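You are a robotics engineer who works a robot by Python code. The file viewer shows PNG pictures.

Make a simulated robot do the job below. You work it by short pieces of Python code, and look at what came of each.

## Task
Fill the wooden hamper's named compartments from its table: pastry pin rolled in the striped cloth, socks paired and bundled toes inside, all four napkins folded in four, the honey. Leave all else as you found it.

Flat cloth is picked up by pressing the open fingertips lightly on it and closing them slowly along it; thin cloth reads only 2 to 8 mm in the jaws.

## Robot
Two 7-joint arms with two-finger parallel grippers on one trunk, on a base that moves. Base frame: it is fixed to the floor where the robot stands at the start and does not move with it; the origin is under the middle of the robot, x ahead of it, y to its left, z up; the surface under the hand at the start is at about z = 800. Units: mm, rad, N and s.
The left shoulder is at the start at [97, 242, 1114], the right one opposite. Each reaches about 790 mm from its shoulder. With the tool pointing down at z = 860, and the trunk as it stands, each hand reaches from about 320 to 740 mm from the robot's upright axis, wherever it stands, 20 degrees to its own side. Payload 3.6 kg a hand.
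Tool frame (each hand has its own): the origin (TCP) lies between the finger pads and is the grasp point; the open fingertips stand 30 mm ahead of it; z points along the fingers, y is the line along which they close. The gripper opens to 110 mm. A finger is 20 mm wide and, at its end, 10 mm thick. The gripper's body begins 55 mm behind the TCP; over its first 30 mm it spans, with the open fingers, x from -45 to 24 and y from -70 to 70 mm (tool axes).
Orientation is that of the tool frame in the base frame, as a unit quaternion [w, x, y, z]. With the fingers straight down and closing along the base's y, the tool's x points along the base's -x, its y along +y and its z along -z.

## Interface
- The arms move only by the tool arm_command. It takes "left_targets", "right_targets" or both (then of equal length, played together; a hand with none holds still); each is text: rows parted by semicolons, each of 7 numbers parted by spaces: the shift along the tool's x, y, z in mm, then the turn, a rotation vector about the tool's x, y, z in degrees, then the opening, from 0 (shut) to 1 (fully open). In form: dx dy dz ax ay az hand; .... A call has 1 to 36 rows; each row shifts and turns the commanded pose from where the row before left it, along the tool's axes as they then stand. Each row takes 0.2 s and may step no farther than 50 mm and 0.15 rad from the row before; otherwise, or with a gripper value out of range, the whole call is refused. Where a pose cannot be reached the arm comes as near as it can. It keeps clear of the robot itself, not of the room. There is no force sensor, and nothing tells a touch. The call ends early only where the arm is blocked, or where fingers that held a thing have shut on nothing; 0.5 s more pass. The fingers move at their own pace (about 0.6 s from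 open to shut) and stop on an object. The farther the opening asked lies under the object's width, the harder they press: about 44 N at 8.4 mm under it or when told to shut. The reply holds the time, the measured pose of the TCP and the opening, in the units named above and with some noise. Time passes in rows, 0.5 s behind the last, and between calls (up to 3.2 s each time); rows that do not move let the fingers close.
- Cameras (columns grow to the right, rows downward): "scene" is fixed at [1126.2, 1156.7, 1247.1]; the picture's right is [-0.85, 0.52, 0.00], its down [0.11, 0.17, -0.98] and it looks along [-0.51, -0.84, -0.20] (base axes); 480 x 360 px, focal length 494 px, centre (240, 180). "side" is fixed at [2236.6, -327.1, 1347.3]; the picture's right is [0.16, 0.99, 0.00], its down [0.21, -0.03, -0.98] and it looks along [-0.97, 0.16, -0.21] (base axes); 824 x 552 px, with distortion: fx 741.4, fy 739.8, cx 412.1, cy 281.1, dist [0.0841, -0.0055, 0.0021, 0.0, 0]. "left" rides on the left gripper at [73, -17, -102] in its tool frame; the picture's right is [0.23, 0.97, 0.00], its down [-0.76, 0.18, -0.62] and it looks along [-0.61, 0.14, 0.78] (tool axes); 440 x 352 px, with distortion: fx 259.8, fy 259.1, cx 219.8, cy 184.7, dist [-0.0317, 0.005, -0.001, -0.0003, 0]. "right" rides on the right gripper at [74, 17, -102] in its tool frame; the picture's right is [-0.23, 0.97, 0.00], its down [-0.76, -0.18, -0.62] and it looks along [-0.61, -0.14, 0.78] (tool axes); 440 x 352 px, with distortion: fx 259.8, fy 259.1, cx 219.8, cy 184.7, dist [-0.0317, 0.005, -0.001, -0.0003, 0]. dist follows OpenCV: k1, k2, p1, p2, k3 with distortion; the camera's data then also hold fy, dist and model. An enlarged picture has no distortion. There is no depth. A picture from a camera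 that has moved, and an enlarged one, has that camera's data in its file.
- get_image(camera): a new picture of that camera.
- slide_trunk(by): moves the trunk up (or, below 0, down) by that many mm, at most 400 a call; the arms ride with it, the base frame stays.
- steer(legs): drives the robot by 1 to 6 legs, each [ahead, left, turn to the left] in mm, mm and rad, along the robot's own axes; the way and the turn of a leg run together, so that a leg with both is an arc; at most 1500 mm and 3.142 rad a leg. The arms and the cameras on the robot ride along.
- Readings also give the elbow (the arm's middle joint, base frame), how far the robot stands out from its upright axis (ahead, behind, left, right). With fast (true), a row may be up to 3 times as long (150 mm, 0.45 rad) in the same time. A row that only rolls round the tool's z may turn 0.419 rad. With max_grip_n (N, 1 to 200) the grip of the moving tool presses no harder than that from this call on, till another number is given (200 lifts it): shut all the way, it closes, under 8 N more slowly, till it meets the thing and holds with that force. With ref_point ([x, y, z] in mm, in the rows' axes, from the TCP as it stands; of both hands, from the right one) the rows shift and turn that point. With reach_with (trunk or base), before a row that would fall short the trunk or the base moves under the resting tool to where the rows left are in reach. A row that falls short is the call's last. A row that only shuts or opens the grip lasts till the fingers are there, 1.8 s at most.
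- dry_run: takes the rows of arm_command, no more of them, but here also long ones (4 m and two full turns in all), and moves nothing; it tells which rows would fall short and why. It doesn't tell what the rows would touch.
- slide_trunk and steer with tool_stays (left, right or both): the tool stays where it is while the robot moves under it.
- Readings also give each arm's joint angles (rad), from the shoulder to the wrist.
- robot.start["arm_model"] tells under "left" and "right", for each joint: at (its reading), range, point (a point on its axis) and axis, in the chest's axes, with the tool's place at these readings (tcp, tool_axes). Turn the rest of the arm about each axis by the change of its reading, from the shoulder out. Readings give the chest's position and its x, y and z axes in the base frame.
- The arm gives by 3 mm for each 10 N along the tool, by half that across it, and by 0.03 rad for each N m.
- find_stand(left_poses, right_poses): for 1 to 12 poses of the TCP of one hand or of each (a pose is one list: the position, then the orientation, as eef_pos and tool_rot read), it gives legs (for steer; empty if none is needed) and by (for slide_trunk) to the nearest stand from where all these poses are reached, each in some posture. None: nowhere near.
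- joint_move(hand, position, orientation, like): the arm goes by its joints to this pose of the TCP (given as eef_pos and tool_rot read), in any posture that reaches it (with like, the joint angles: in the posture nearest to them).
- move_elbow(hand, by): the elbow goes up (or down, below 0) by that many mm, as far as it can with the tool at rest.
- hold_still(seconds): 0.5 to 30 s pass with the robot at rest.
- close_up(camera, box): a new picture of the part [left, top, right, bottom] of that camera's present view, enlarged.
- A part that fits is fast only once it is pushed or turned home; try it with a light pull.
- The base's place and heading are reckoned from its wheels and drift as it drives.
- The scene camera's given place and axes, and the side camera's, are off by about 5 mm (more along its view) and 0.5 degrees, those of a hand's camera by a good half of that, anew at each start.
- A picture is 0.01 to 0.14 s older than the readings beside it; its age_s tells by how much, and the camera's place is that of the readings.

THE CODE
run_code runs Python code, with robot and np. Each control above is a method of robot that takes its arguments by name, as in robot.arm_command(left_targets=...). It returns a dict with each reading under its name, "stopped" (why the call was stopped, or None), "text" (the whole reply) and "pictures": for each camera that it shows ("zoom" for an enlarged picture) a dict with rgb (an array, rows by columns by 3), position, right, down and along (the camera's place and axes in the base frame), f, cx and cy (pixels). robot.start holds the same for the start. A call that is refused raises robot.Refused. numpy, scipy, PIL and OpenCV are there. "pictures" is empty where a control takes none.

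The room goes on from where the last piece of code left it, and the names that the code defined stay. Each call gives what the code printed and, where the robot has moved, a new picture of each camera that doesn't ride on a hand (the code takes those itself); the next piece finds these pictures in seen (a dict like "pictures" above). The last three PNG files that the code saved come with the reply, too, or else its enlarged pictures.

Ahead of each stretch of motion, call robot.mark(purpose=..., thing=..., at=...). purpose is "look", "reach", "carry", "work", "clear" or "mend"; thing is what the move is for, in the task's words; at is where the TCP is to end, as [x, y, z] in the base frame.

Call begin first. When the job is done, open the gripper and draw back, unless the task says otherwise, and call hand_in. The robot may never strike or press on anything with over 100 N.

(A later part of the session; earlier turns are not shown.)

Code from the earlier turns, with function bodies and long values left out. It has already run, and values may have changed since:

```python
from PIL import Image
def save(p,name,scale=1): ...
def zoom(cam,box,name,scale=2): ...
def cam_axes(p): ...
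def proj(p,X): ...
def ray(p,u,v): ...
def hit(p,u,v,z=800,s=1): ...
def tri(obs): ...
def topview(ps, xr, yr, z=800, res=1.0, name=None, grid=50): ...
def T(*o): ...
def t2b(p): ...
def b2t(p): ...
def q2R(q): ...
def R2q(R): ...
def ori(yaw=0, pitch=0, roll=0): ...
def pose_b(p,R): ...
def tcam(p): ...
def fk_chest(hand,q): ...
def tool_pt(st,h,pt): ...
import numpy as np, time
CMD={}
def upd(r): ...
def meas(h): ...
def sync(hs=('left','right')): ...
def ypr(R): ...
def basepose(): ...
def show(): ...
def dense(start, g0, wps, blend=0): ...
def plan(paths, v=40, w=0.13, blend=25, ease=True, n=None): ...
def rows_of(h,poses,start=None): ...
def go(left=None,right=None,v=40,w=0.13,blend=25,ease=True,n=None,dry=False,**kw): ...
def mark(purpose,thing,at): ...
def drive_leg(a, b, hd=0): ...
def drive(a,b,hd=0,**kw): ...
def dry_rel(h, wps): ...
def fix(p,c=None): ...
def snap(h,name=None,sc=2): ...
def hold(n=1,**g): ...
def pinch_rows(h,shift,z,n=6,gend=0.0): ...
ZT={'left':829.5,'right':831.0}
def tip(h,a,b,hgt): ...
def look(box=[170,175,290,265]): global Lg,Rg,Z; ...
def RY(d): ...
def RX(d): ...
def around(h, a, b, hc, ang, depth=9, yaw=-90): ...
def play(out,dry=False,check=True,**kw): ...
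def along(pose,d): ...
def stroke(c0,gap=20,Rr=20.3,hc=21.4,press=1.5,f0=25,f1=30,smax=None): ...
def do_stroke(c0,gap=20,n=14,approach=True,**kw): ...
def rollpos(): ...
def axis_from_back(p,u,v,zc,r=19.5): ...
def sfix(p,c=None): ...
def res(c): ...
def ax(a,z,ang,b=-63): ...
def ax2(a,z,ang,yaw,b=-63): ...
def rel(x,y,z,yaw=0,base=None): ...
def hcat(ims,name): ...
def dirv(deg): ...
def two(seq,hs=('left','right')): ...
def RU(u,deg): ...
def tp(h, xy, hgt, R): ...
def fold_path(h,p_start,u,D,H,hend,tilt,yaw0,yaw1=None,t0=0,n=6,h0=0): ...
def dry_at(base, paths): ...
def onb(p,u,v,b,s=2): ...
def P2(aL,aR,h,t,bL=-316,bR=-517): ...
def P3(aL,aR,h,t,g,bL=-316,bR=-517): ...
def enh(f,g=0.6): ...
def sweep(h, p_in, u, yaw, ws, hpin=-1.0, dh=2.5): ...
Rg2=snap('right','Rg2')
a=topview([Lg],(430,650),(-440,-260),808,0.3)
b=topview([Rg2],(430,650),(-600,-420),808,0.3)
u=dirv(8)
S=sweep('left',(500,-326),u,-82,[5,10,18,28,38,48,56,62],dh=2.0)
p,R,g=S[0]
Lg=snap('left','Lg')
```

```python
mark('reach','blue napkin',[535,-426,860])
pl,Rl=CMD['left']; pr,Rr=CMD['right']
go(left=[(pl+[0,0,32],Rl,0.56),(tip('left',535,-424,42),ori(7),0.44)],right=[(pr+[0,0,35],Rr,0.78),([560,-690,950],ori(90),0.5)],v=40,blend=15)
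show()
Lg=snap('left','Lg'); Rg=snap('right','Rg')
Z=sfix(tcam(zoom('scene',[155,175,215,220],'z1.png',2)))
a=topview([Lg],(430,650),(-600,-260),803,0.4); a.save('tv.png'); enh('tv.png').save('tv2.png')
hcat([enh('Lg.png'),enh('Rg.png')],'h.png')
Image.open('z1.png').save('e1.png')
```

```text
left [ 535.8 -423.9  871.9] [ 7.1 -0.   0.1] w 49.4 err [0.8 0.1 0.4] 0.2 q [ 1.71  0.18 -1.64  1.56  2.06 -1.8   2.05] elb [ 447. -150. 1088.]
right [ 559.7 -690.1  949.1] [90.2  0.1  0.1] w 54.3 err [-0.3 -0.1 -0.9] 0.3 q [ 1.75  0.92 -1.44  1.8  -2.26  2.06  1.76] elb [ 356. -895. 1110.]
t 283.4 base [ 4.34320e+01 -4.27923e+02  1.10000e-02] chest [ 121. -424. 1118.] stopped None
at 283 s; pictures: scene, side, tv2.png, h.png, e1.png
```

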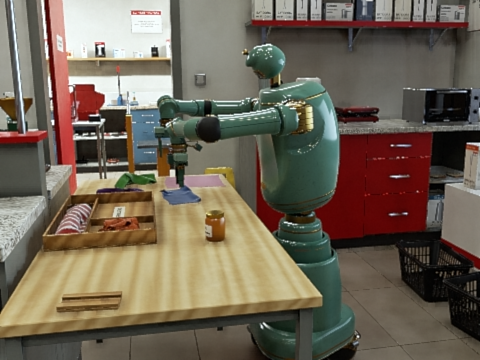

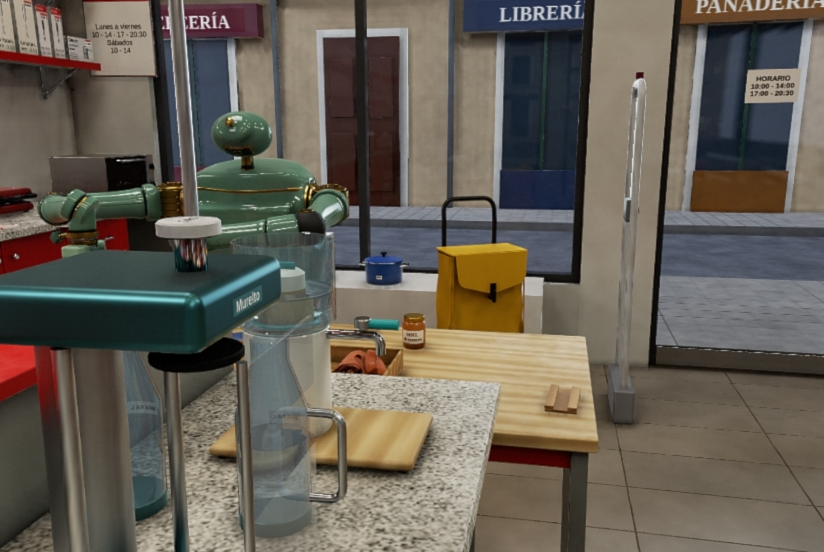

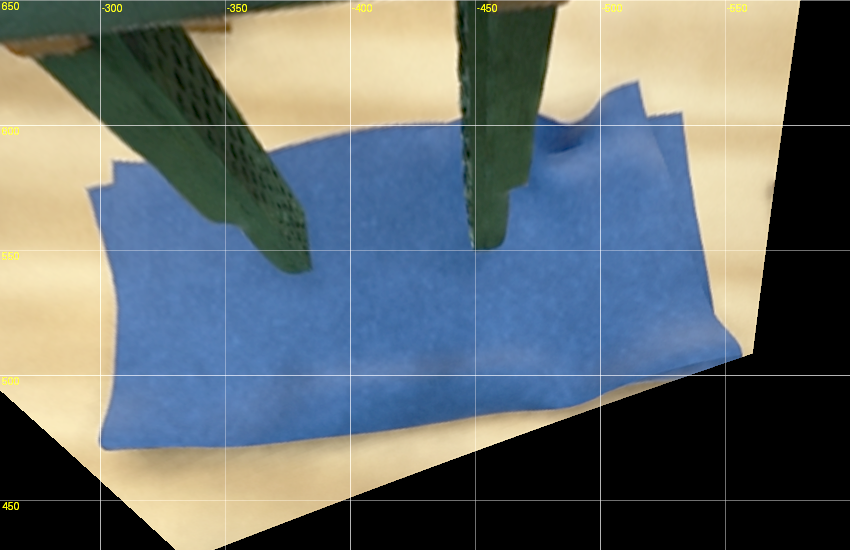

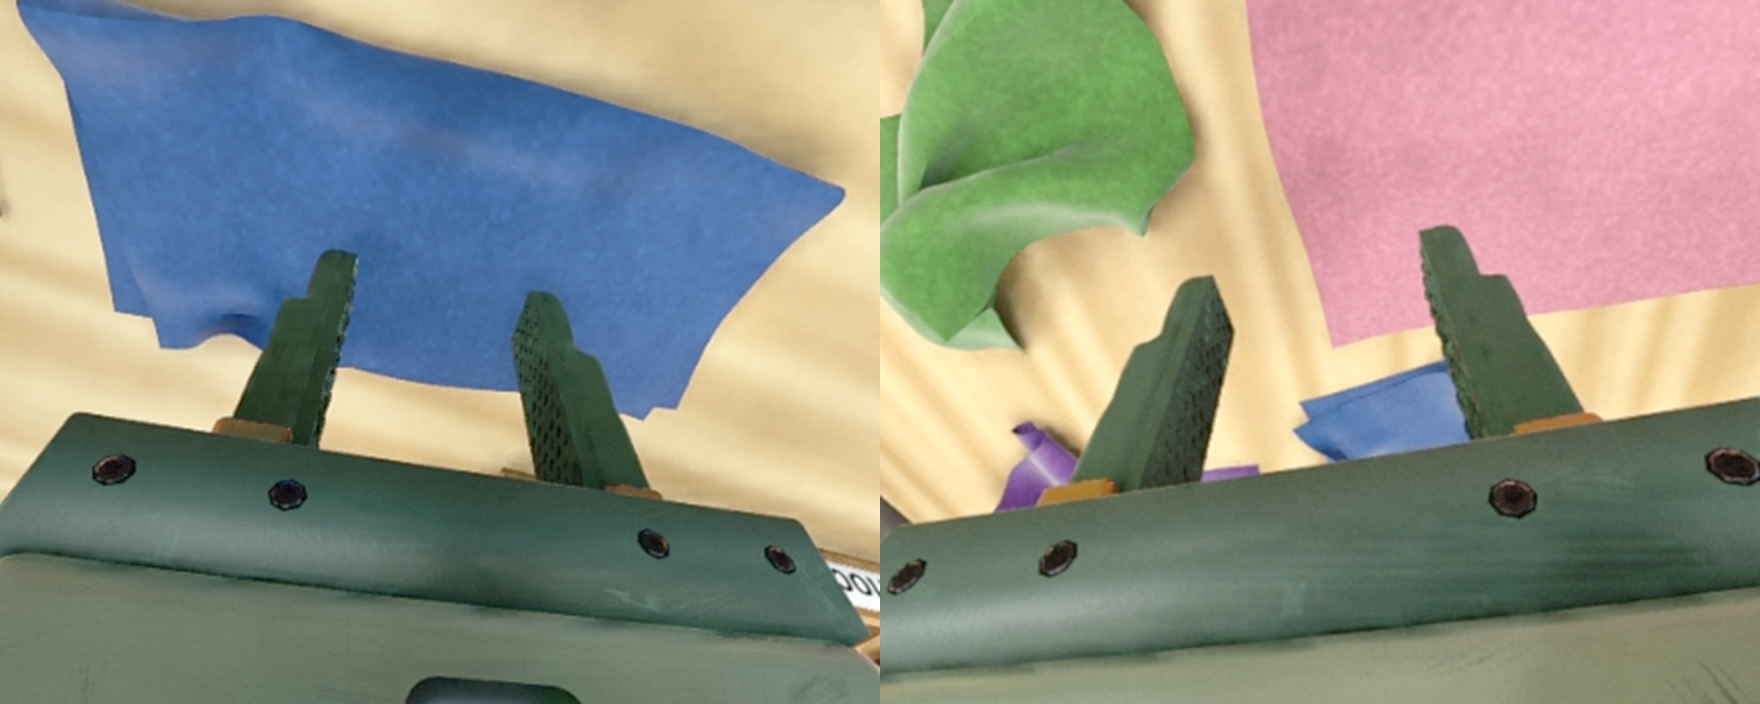

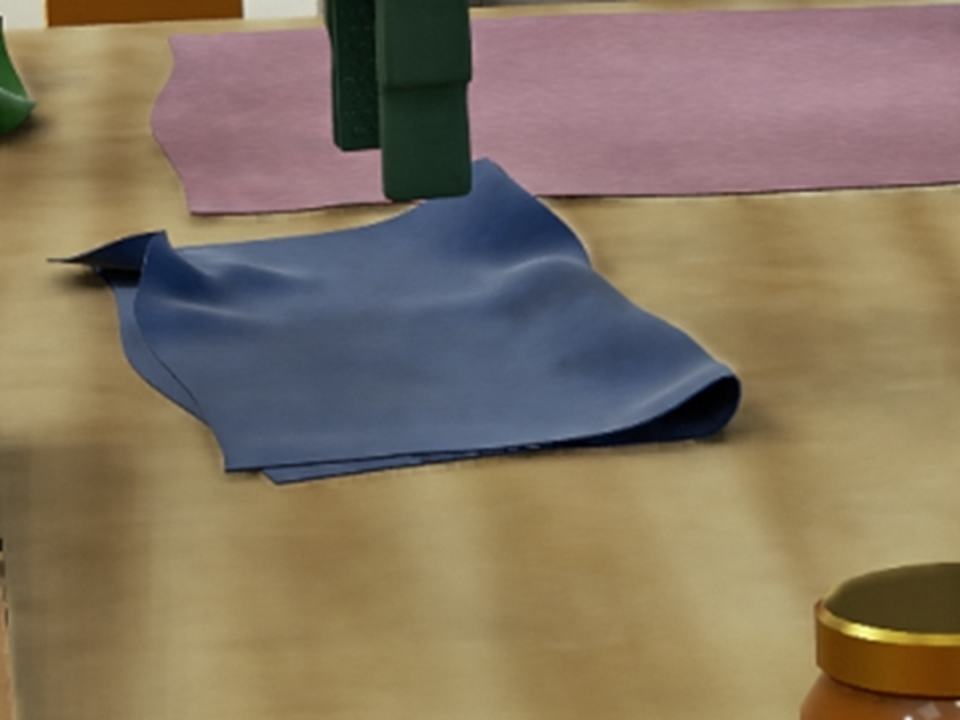

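```python
mark('reach','blue napkin',[535,-423.5,828])
go(left=[(tip('left',535,-423.5,10),None,None),(tip('left',535,-423.5,-2),None,None)],v=25,blend=4)
show()
mark('work','blue napkin',[535,-423.5,828])
play({'left':pinch_rows('left',(0,0),ZT['left']-2,n=8)})
show()
Lg=snap('left','Lg')
Z=sfix(tcam(zoom('scene',[155,175,215,220],'z1.png',2)))
enh('Lg.png').save('e1.png')
```

```text
left [ 536.1 -424.1  830.5] [7.  0.1 0.4] w 48.6 err [ 1.1 -0.6  3. ] 0.4 q [ 1.63  0.17 -1.66  1.51  1.96 -1.74  2.01] elb [ 445. -154. 1062.]
right [ 559.2 -689.9  949.3] [90.2  0.2  0. ] w 54.3 err [-0.8  0.1 -0.7] 0.3 q [ 1.75  0.92 -1.44  1.8  -2.26  2.06  1.76] elb [ 357. -894. 1110.]
t 285.2 base [ 4.34320e+01 -4.27923e+02  1.10000e-02] chest [ 120. -424. 1118.] stopped None
left [ 535.6 -424.1  830.4] [7.2 0.3 0.2] w 1.6 err [ 0.6 -0.6  2.9] 0.4 q [ 1.63  0.18 -1.66  1.52  1.94 -1.74  2.01] elb [ 444. -152. 1061.]
right [ 559.5 -690.   949.3] [90.2  0.2  0. ] w 54.3 err [-0.5  0.  -0.7] 0.3 q [ 1.75  0.92 -1.44  1.8  -2.26  2.06  1.76] elb [ 356. -894. 1110.]
t 287.9 base [ 4.34320e+01 -4.27923e+02  1.10000e-02] chest [ 120. -424. 1118.] stopped None
at 288 s; pictures: scene, side, Lg.png, z1.png, e1.png
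```

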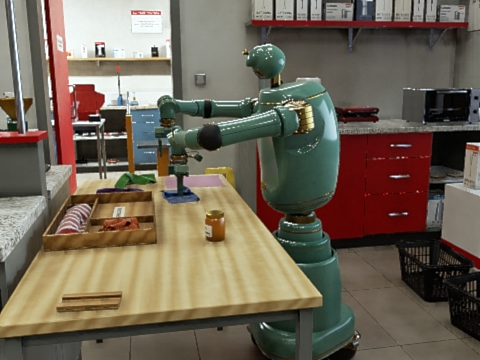

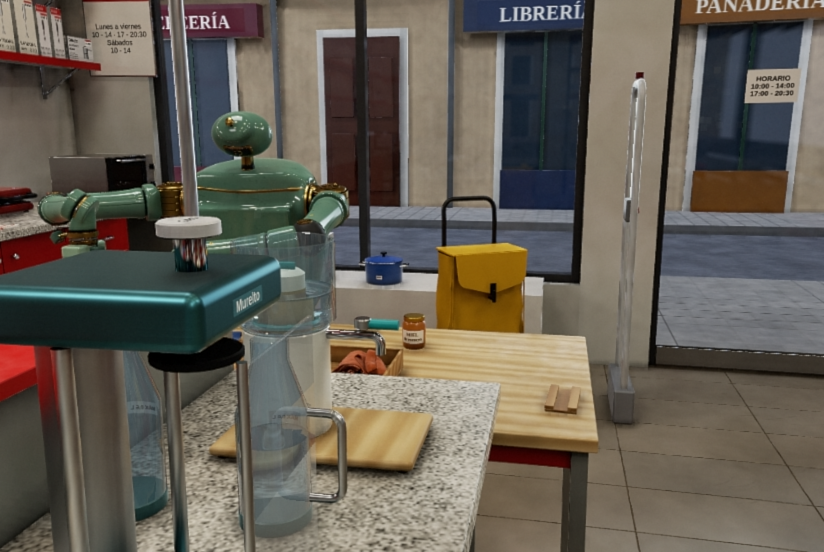

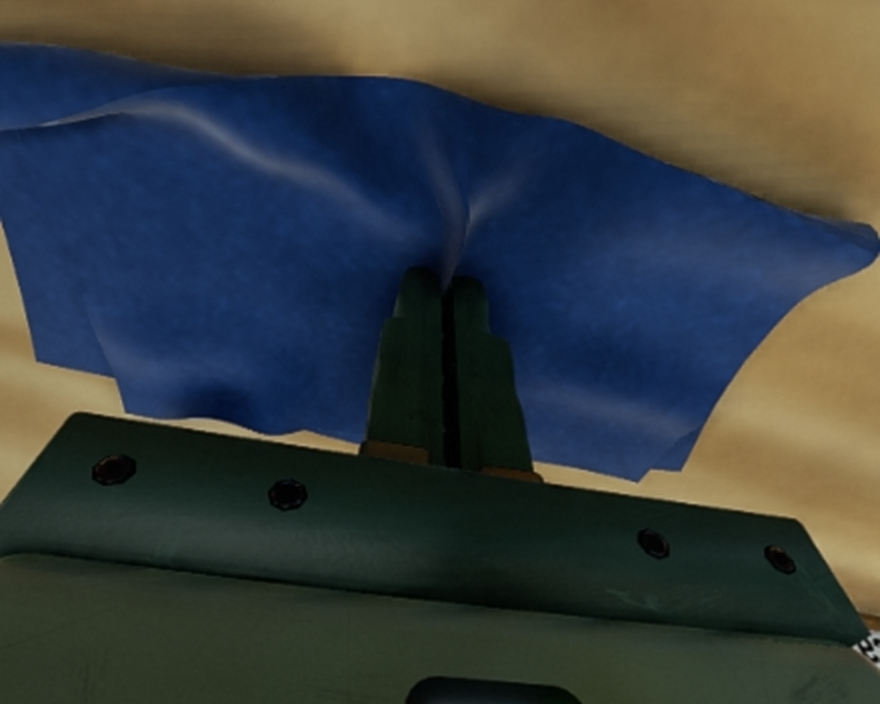

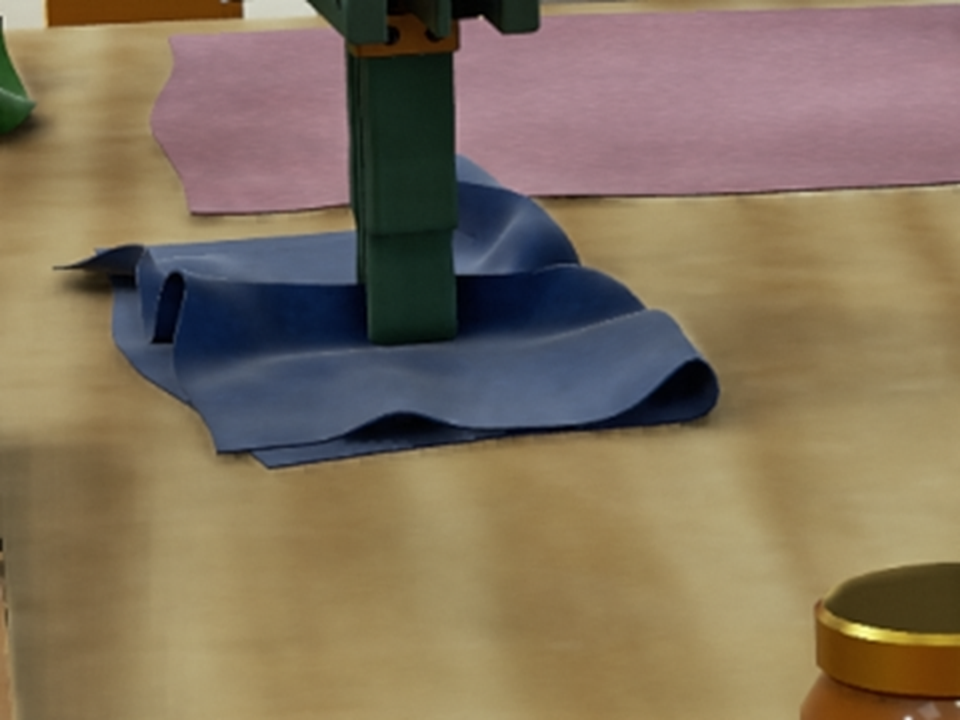

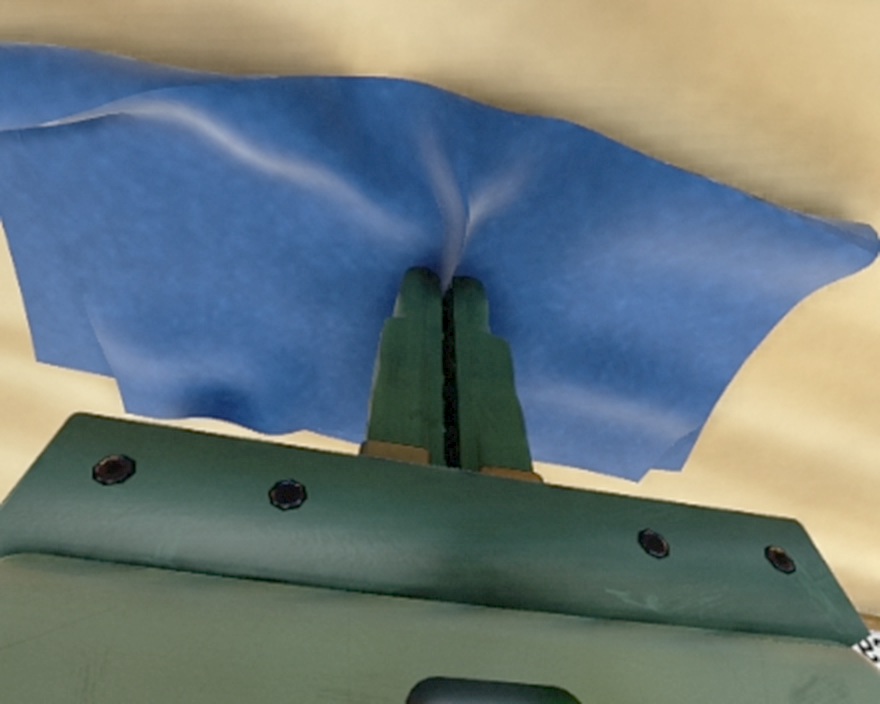

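```python
print([np.round(hit(Lg,u,v,z,2),1) for u,v,z in [(36,361,801),(683,469,801),(126,412,806),(637,481,803)]])
print([np.round(hit(Z,u,v,z,2),1) for u,v,z in [(275,484,801),(270,467,801),(226,470,803),(218,453,803),(97,250,801)]])
Rg=snap('right','Rg')
c=zoom('right',[190,150,350,278],'zb.png',2)
Z2=sfix(tcam(zoom('scene',[157,184,181,202],'z2.png',2)))
a=topview([Lg],(430,650),(-600,-260),803,0.4); a.save('tv.png'); hcat([enh('tv.png'),enh('zb.png'),enh('z2.png',0.8)],'h.png')
```

```text
[array([ 601.9, -539.1,  801. ]), array([ 574.2, -308.5,  801. ]), array([ 610.1, -509. ,  806. ]), array([ 584.5, -323.3,  803. ])]
[array([ 577.5, -289.1,  801. ]), array([ 577.7, -305.5,  801. ]), array([ 588.2, -296.8,  803. ]), array([ 589.2, -313.6,  803. ]), array([ 608.2, -550.6,  801. ])]
at 288 s; pictures: zb.png, z2.png, tv.png
```

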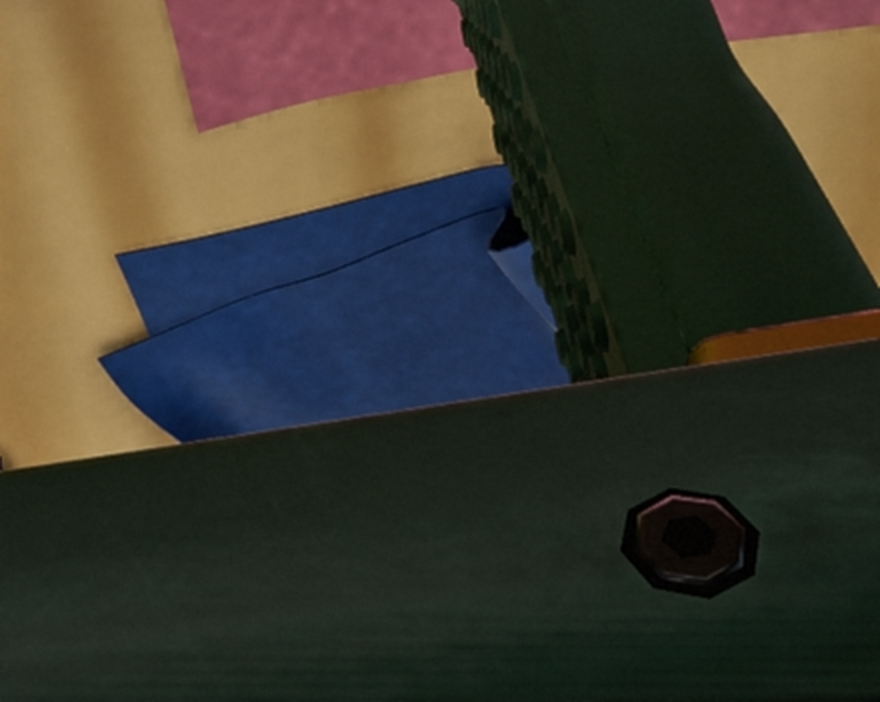

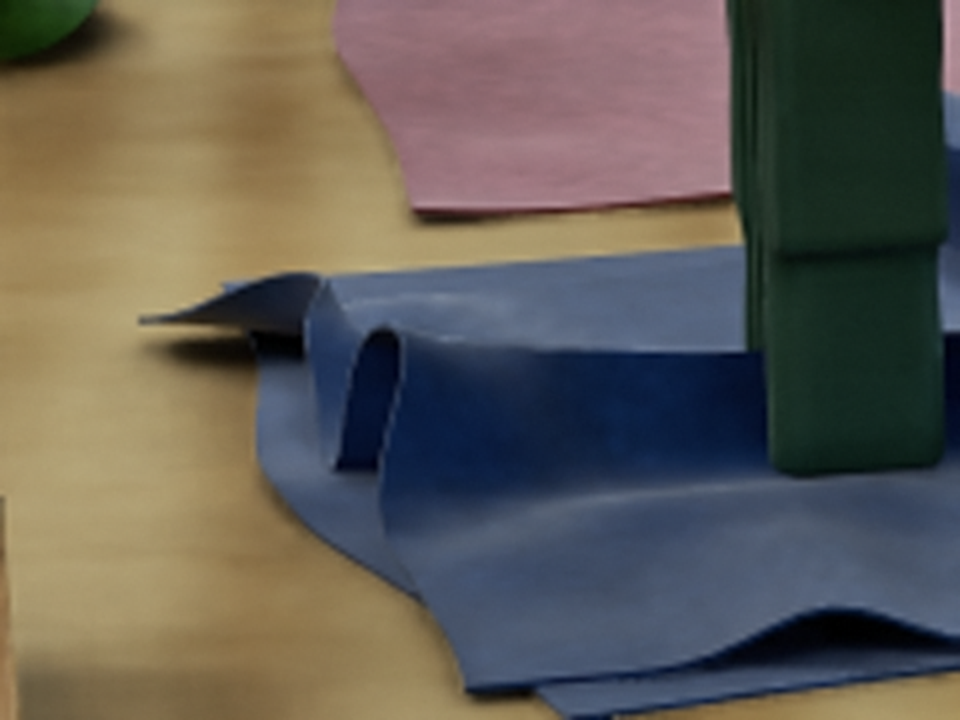

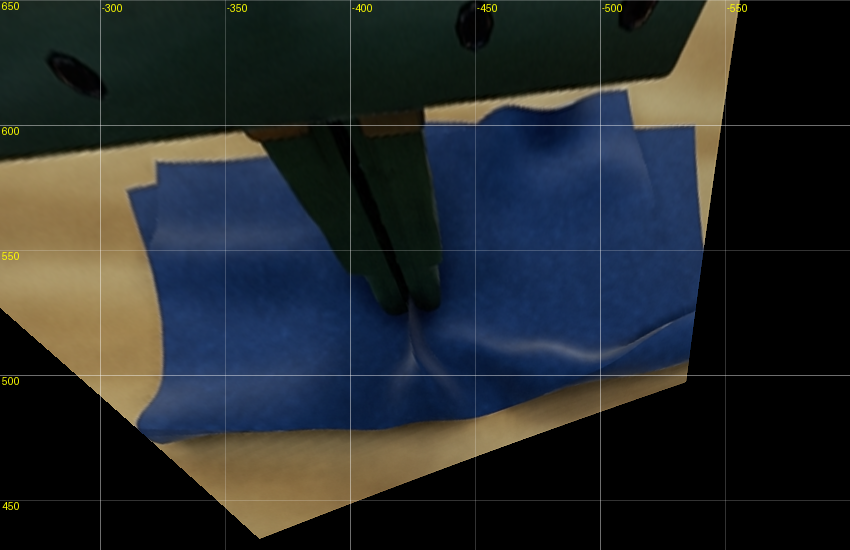

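```python
def avg_ori(h,n=6):
    out=[]
    for i in range(n):
        r=robot.get_image(camera=h); 
        out.append(r)
    return out
mark('mend','blue napkin',[535,-423.5,827])
p,R=CMD['left']; rows=[]
for i in range(1,6):
    f=i/5; R_=ori(7,0,0.35*f); q=np.array(tip('left',535,-423.5,-2-1.3*f*f)); rows.append((q,R_,0.5*f))
play({'left':rows})
show()
Z=sfix(tcam(zoom('scene',[155,175,215,220],'z0.png',2)))
Lg=snap('left','Lg'); enh('Lg.png').save('e1.png')
```

```text
left [ 535.5 -424.9  830.2] [7.1 0.3 0.4] w 54.8 err [ 0.5 -1.4  4. ] 0.3 q [ 1.63  0.17 -1.66  1.52  1.95 -1.74  2.01] elb [ 445. -154. 1062.]
right [ 559.4 -690.3  949.6] [90.2  0.2  0. ] w 54.3 err [-0.6 -0.3 -0.4] 0.3 q [ 1.75  0.92 -1.44  1.8  -2.26  2.06  1.76] elb [ 356. -894. 1110.]
t 289.1 base [ 4.34320e+01 -4.27923e+02  1.10000e-02] chest [ 120. -424. 1118.] stopped None
at 289 s; pictures: scene, side, z0.png, Lg.png, e1.png
```

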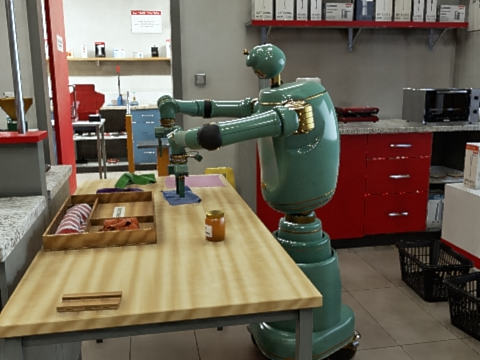

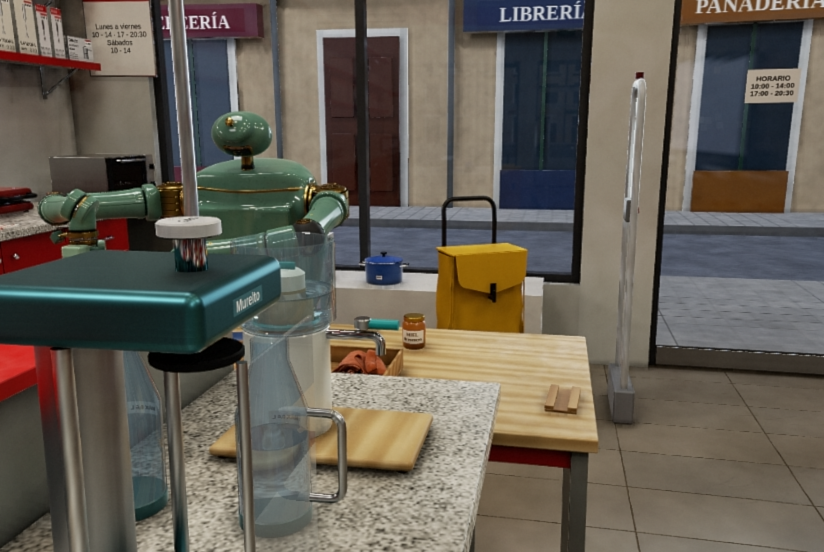

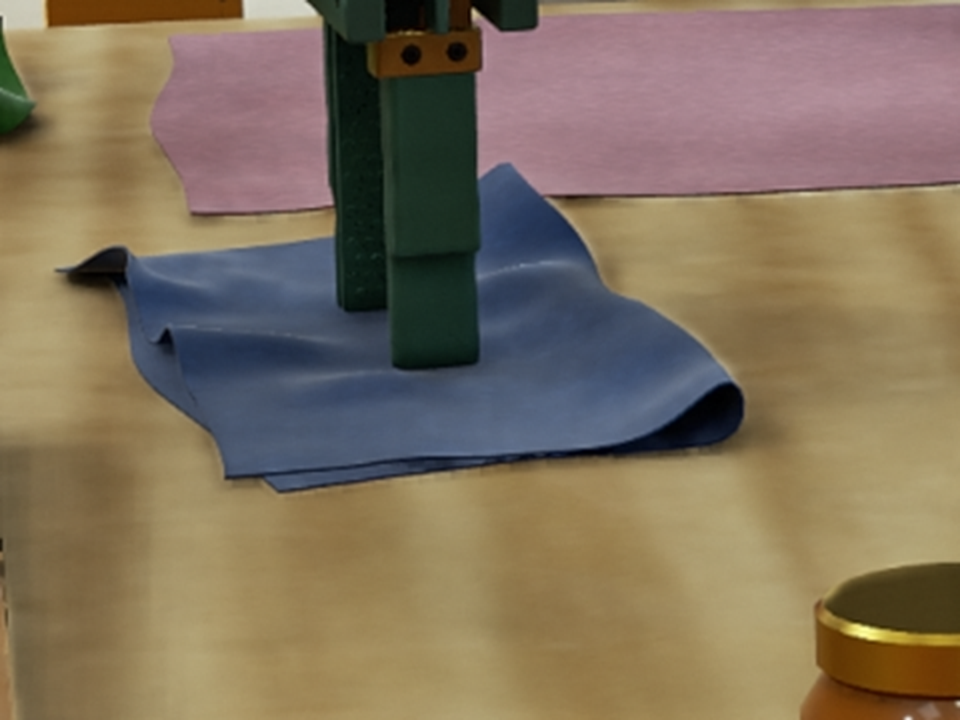

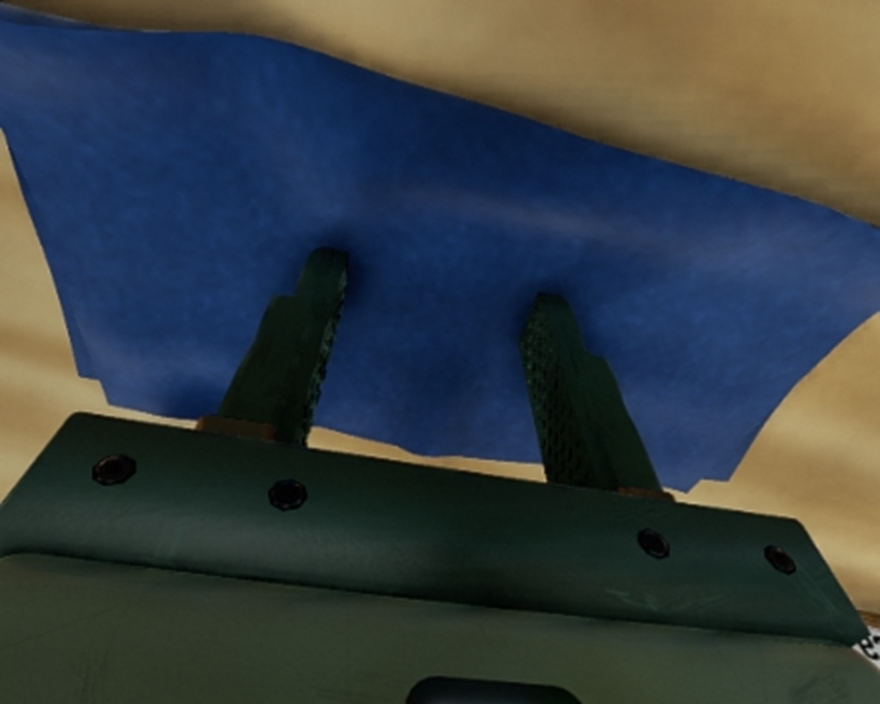

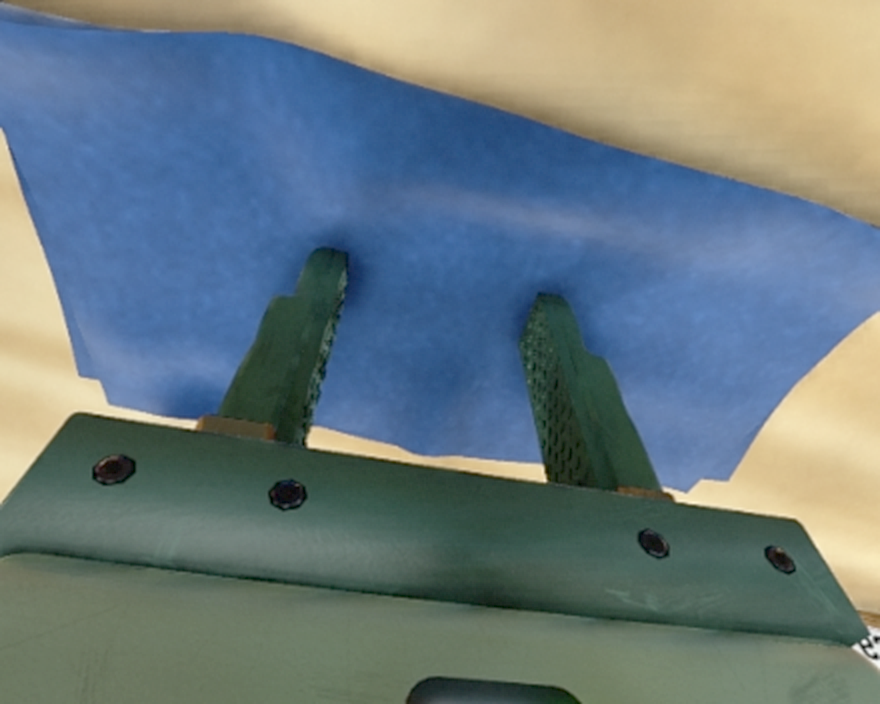

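```python
mark('work','blue napkin',[535,-423.5,826])
play({'left':pinch_rows('left',(0,0),ZT['left']-3.6,n=12)})
show()
Lg=snap('left','Lg')
Z=sfix(tcam(zoom('scene',[155,175,215,220],'z1.png',2)))
enh('Lg.png').save('e1.png')
```

```text
left [ 535.5 -423.5  830.5] [6.8 0.4 0.2] w 10.5 err [0.5 0.  4.6] 0.5 q [ 1.63  0.18 -1.66  1.52  1.95 -1.74  2.01] elb [ 444. -152. 1062.]
right [ 559.3 -689.8  949.8] [90.2  0.2  0. ] w 54.3 err [-0.7  0.2 -0.2] 0.3 q [ 1.75  0.92 -1.44  1.8  -2.26  2.06  1.76] elb [ 356. -894. 1110.]
t 293.9 base [ 4.34320e+01 -4.27923e+02  1.10000e-02] chest [ 120. -424. 1118.] stopped None
at 294 s; pictures: scene, side, Lg.png, z1.png, e1.png
```

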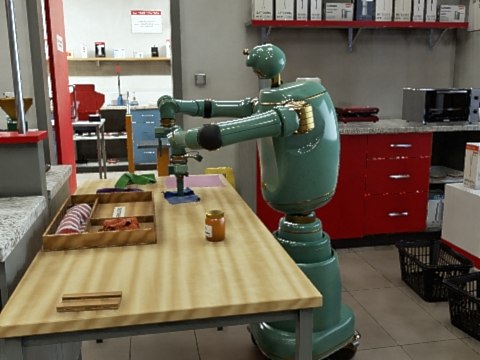

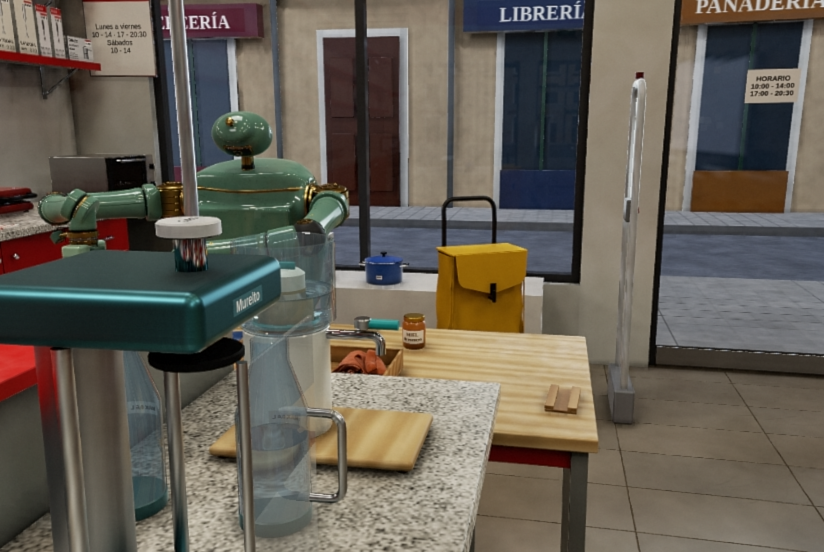

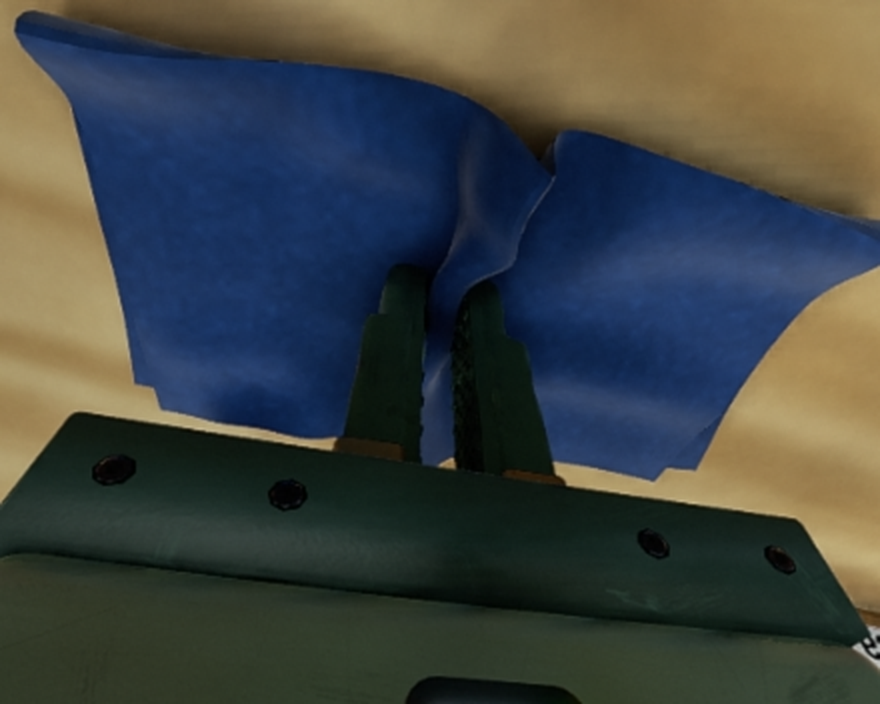

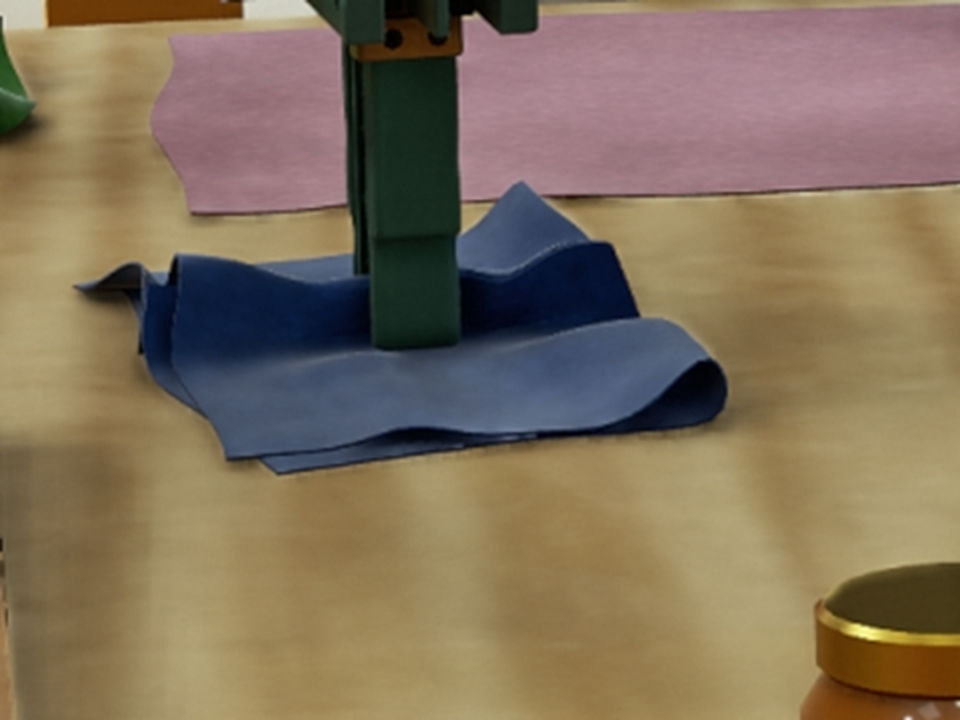

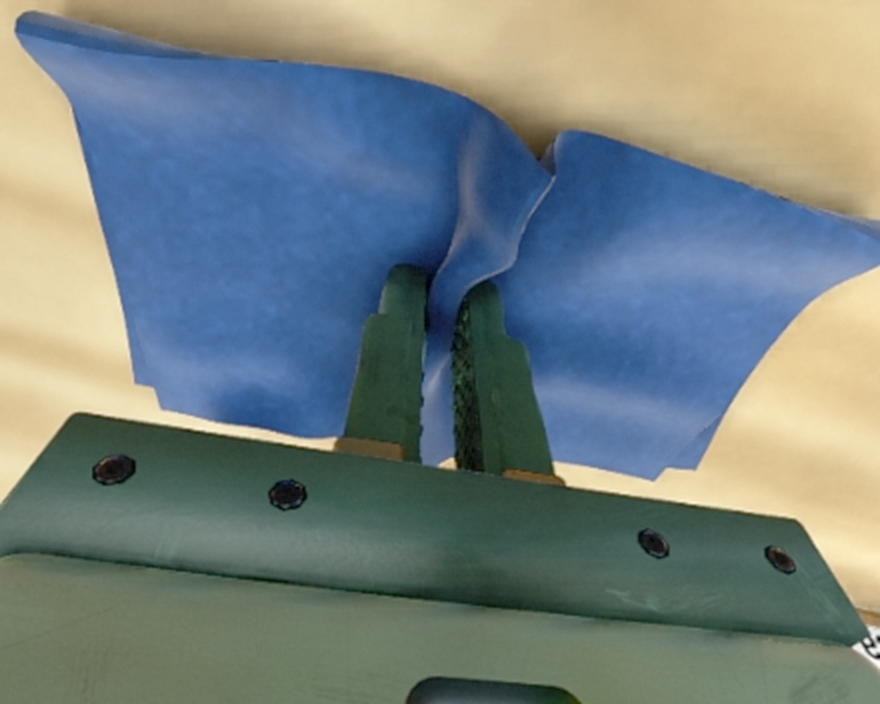

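```python
mark('carry','blue napkin',[545,-415,975])
go(left=[(tip('left',535,-423.5,30),ori(7),0),(tip('left',540,-420,135),ori(5),0)],v=22,blend=10)
show()
Lg=snap('left','Lg'); Rg=snap('right','Rg')
Z=sfix(tcam(zoom('scene',[145,150,225,210],'z1.png',2)))
hcat([enh('Lg.png'),enh('Rg.png')],'h.png')
```

```text
left [ 540.2 -420.2  964.6] [ 4.9  0.2 -0.3] w 10.3 err [ 0.2 -0.2  0.1] 0.4 q [ 1.9   0.2  -1.58  1.56  2.3  -1.92  2.05] elb [ 447. -145. 1148.]
right [ 559.8 -690.1  949.5] [90.2  0.1  0.1] w 54.3 err [-0.2 -0.1 -0.5] 0.3 q [ 1.75  0.92 -1.44  1.8  -2.26  2.06  1.76] elb [ 357. -895. 1110.]
t 295.8 base [ 4.34320e+01 -4.27923e+02  1.10000e-02] chest [ 121. -424. 1117.] stopped None
at 297 s; pictures: scene, side, Rg.png, z1.png, h.png
```

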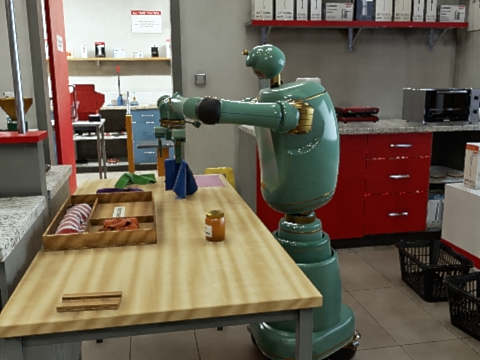

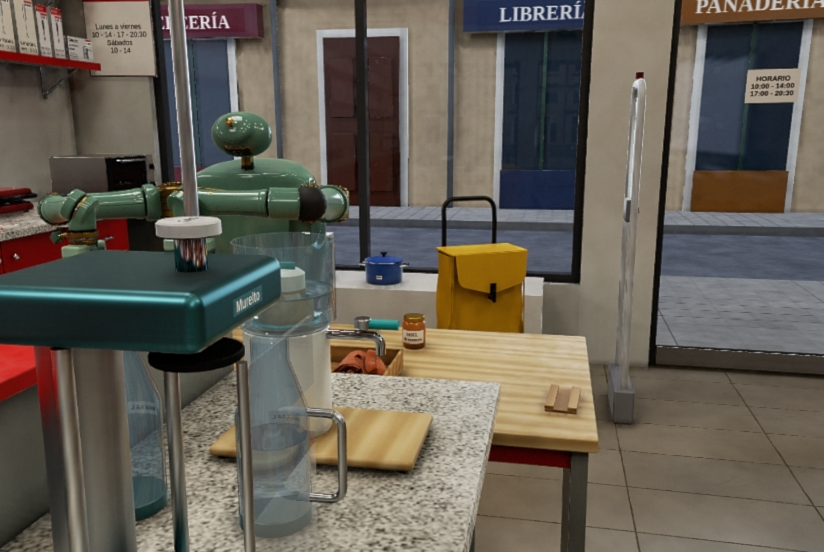

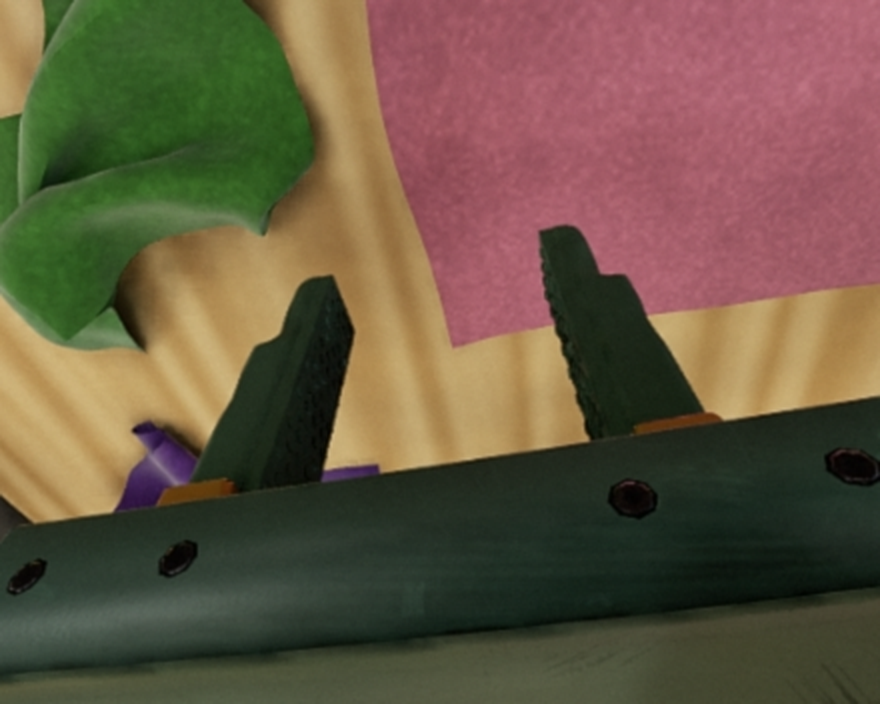

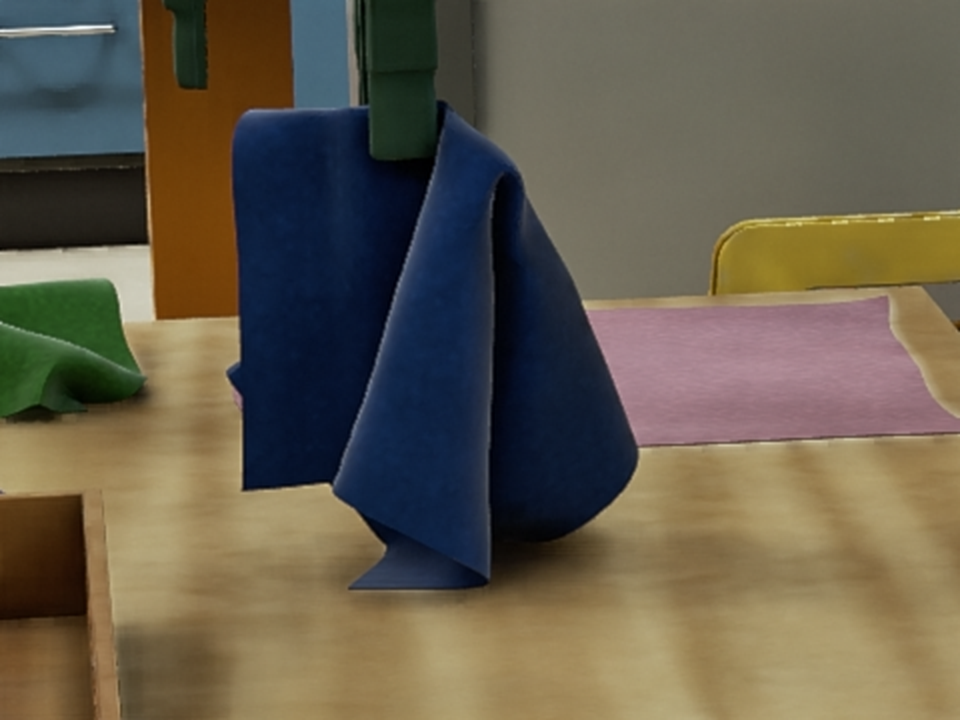

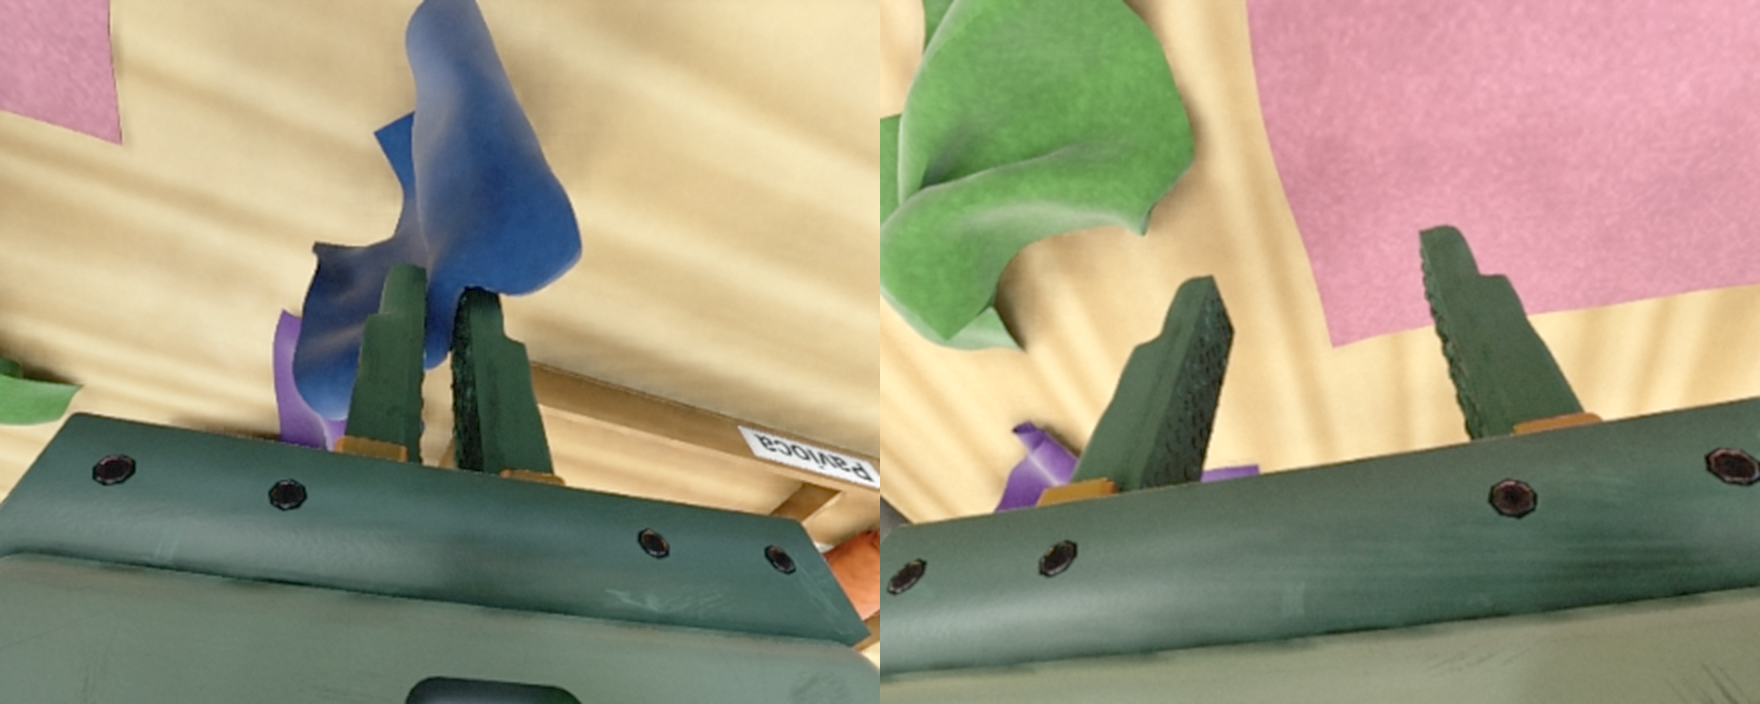

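```python
Z2=sfix(tcam(zoom('scene',[155,155,215,205],'z2.png',2)))
c=zoom('left',[120,0,330,230],'za.png',2); zc=fix(dict(tcam(c),tool=meas('left'),hand='left'))
enh('z2.png',0.6).save('e1.png'); enh('za.png').save('e2.png')
print(np.round(hit(Z,350,588,801,2)),np.round(hit(Z,488,585,801,2)),np.round(hit(Lg,375,133,801,2)))
print(np.round(onb(Z,245,490,-430)),np.round(onb(Z,228,372,-470)))
```

```text
[ 564. -387.  801.] [ 520. -381.  801.] [ 537. -454.  801.]
[ 595. -430.  826.] [ 598. -470.  857.]
at 297 s; pictures: za.png, e1.png, e2.png
```

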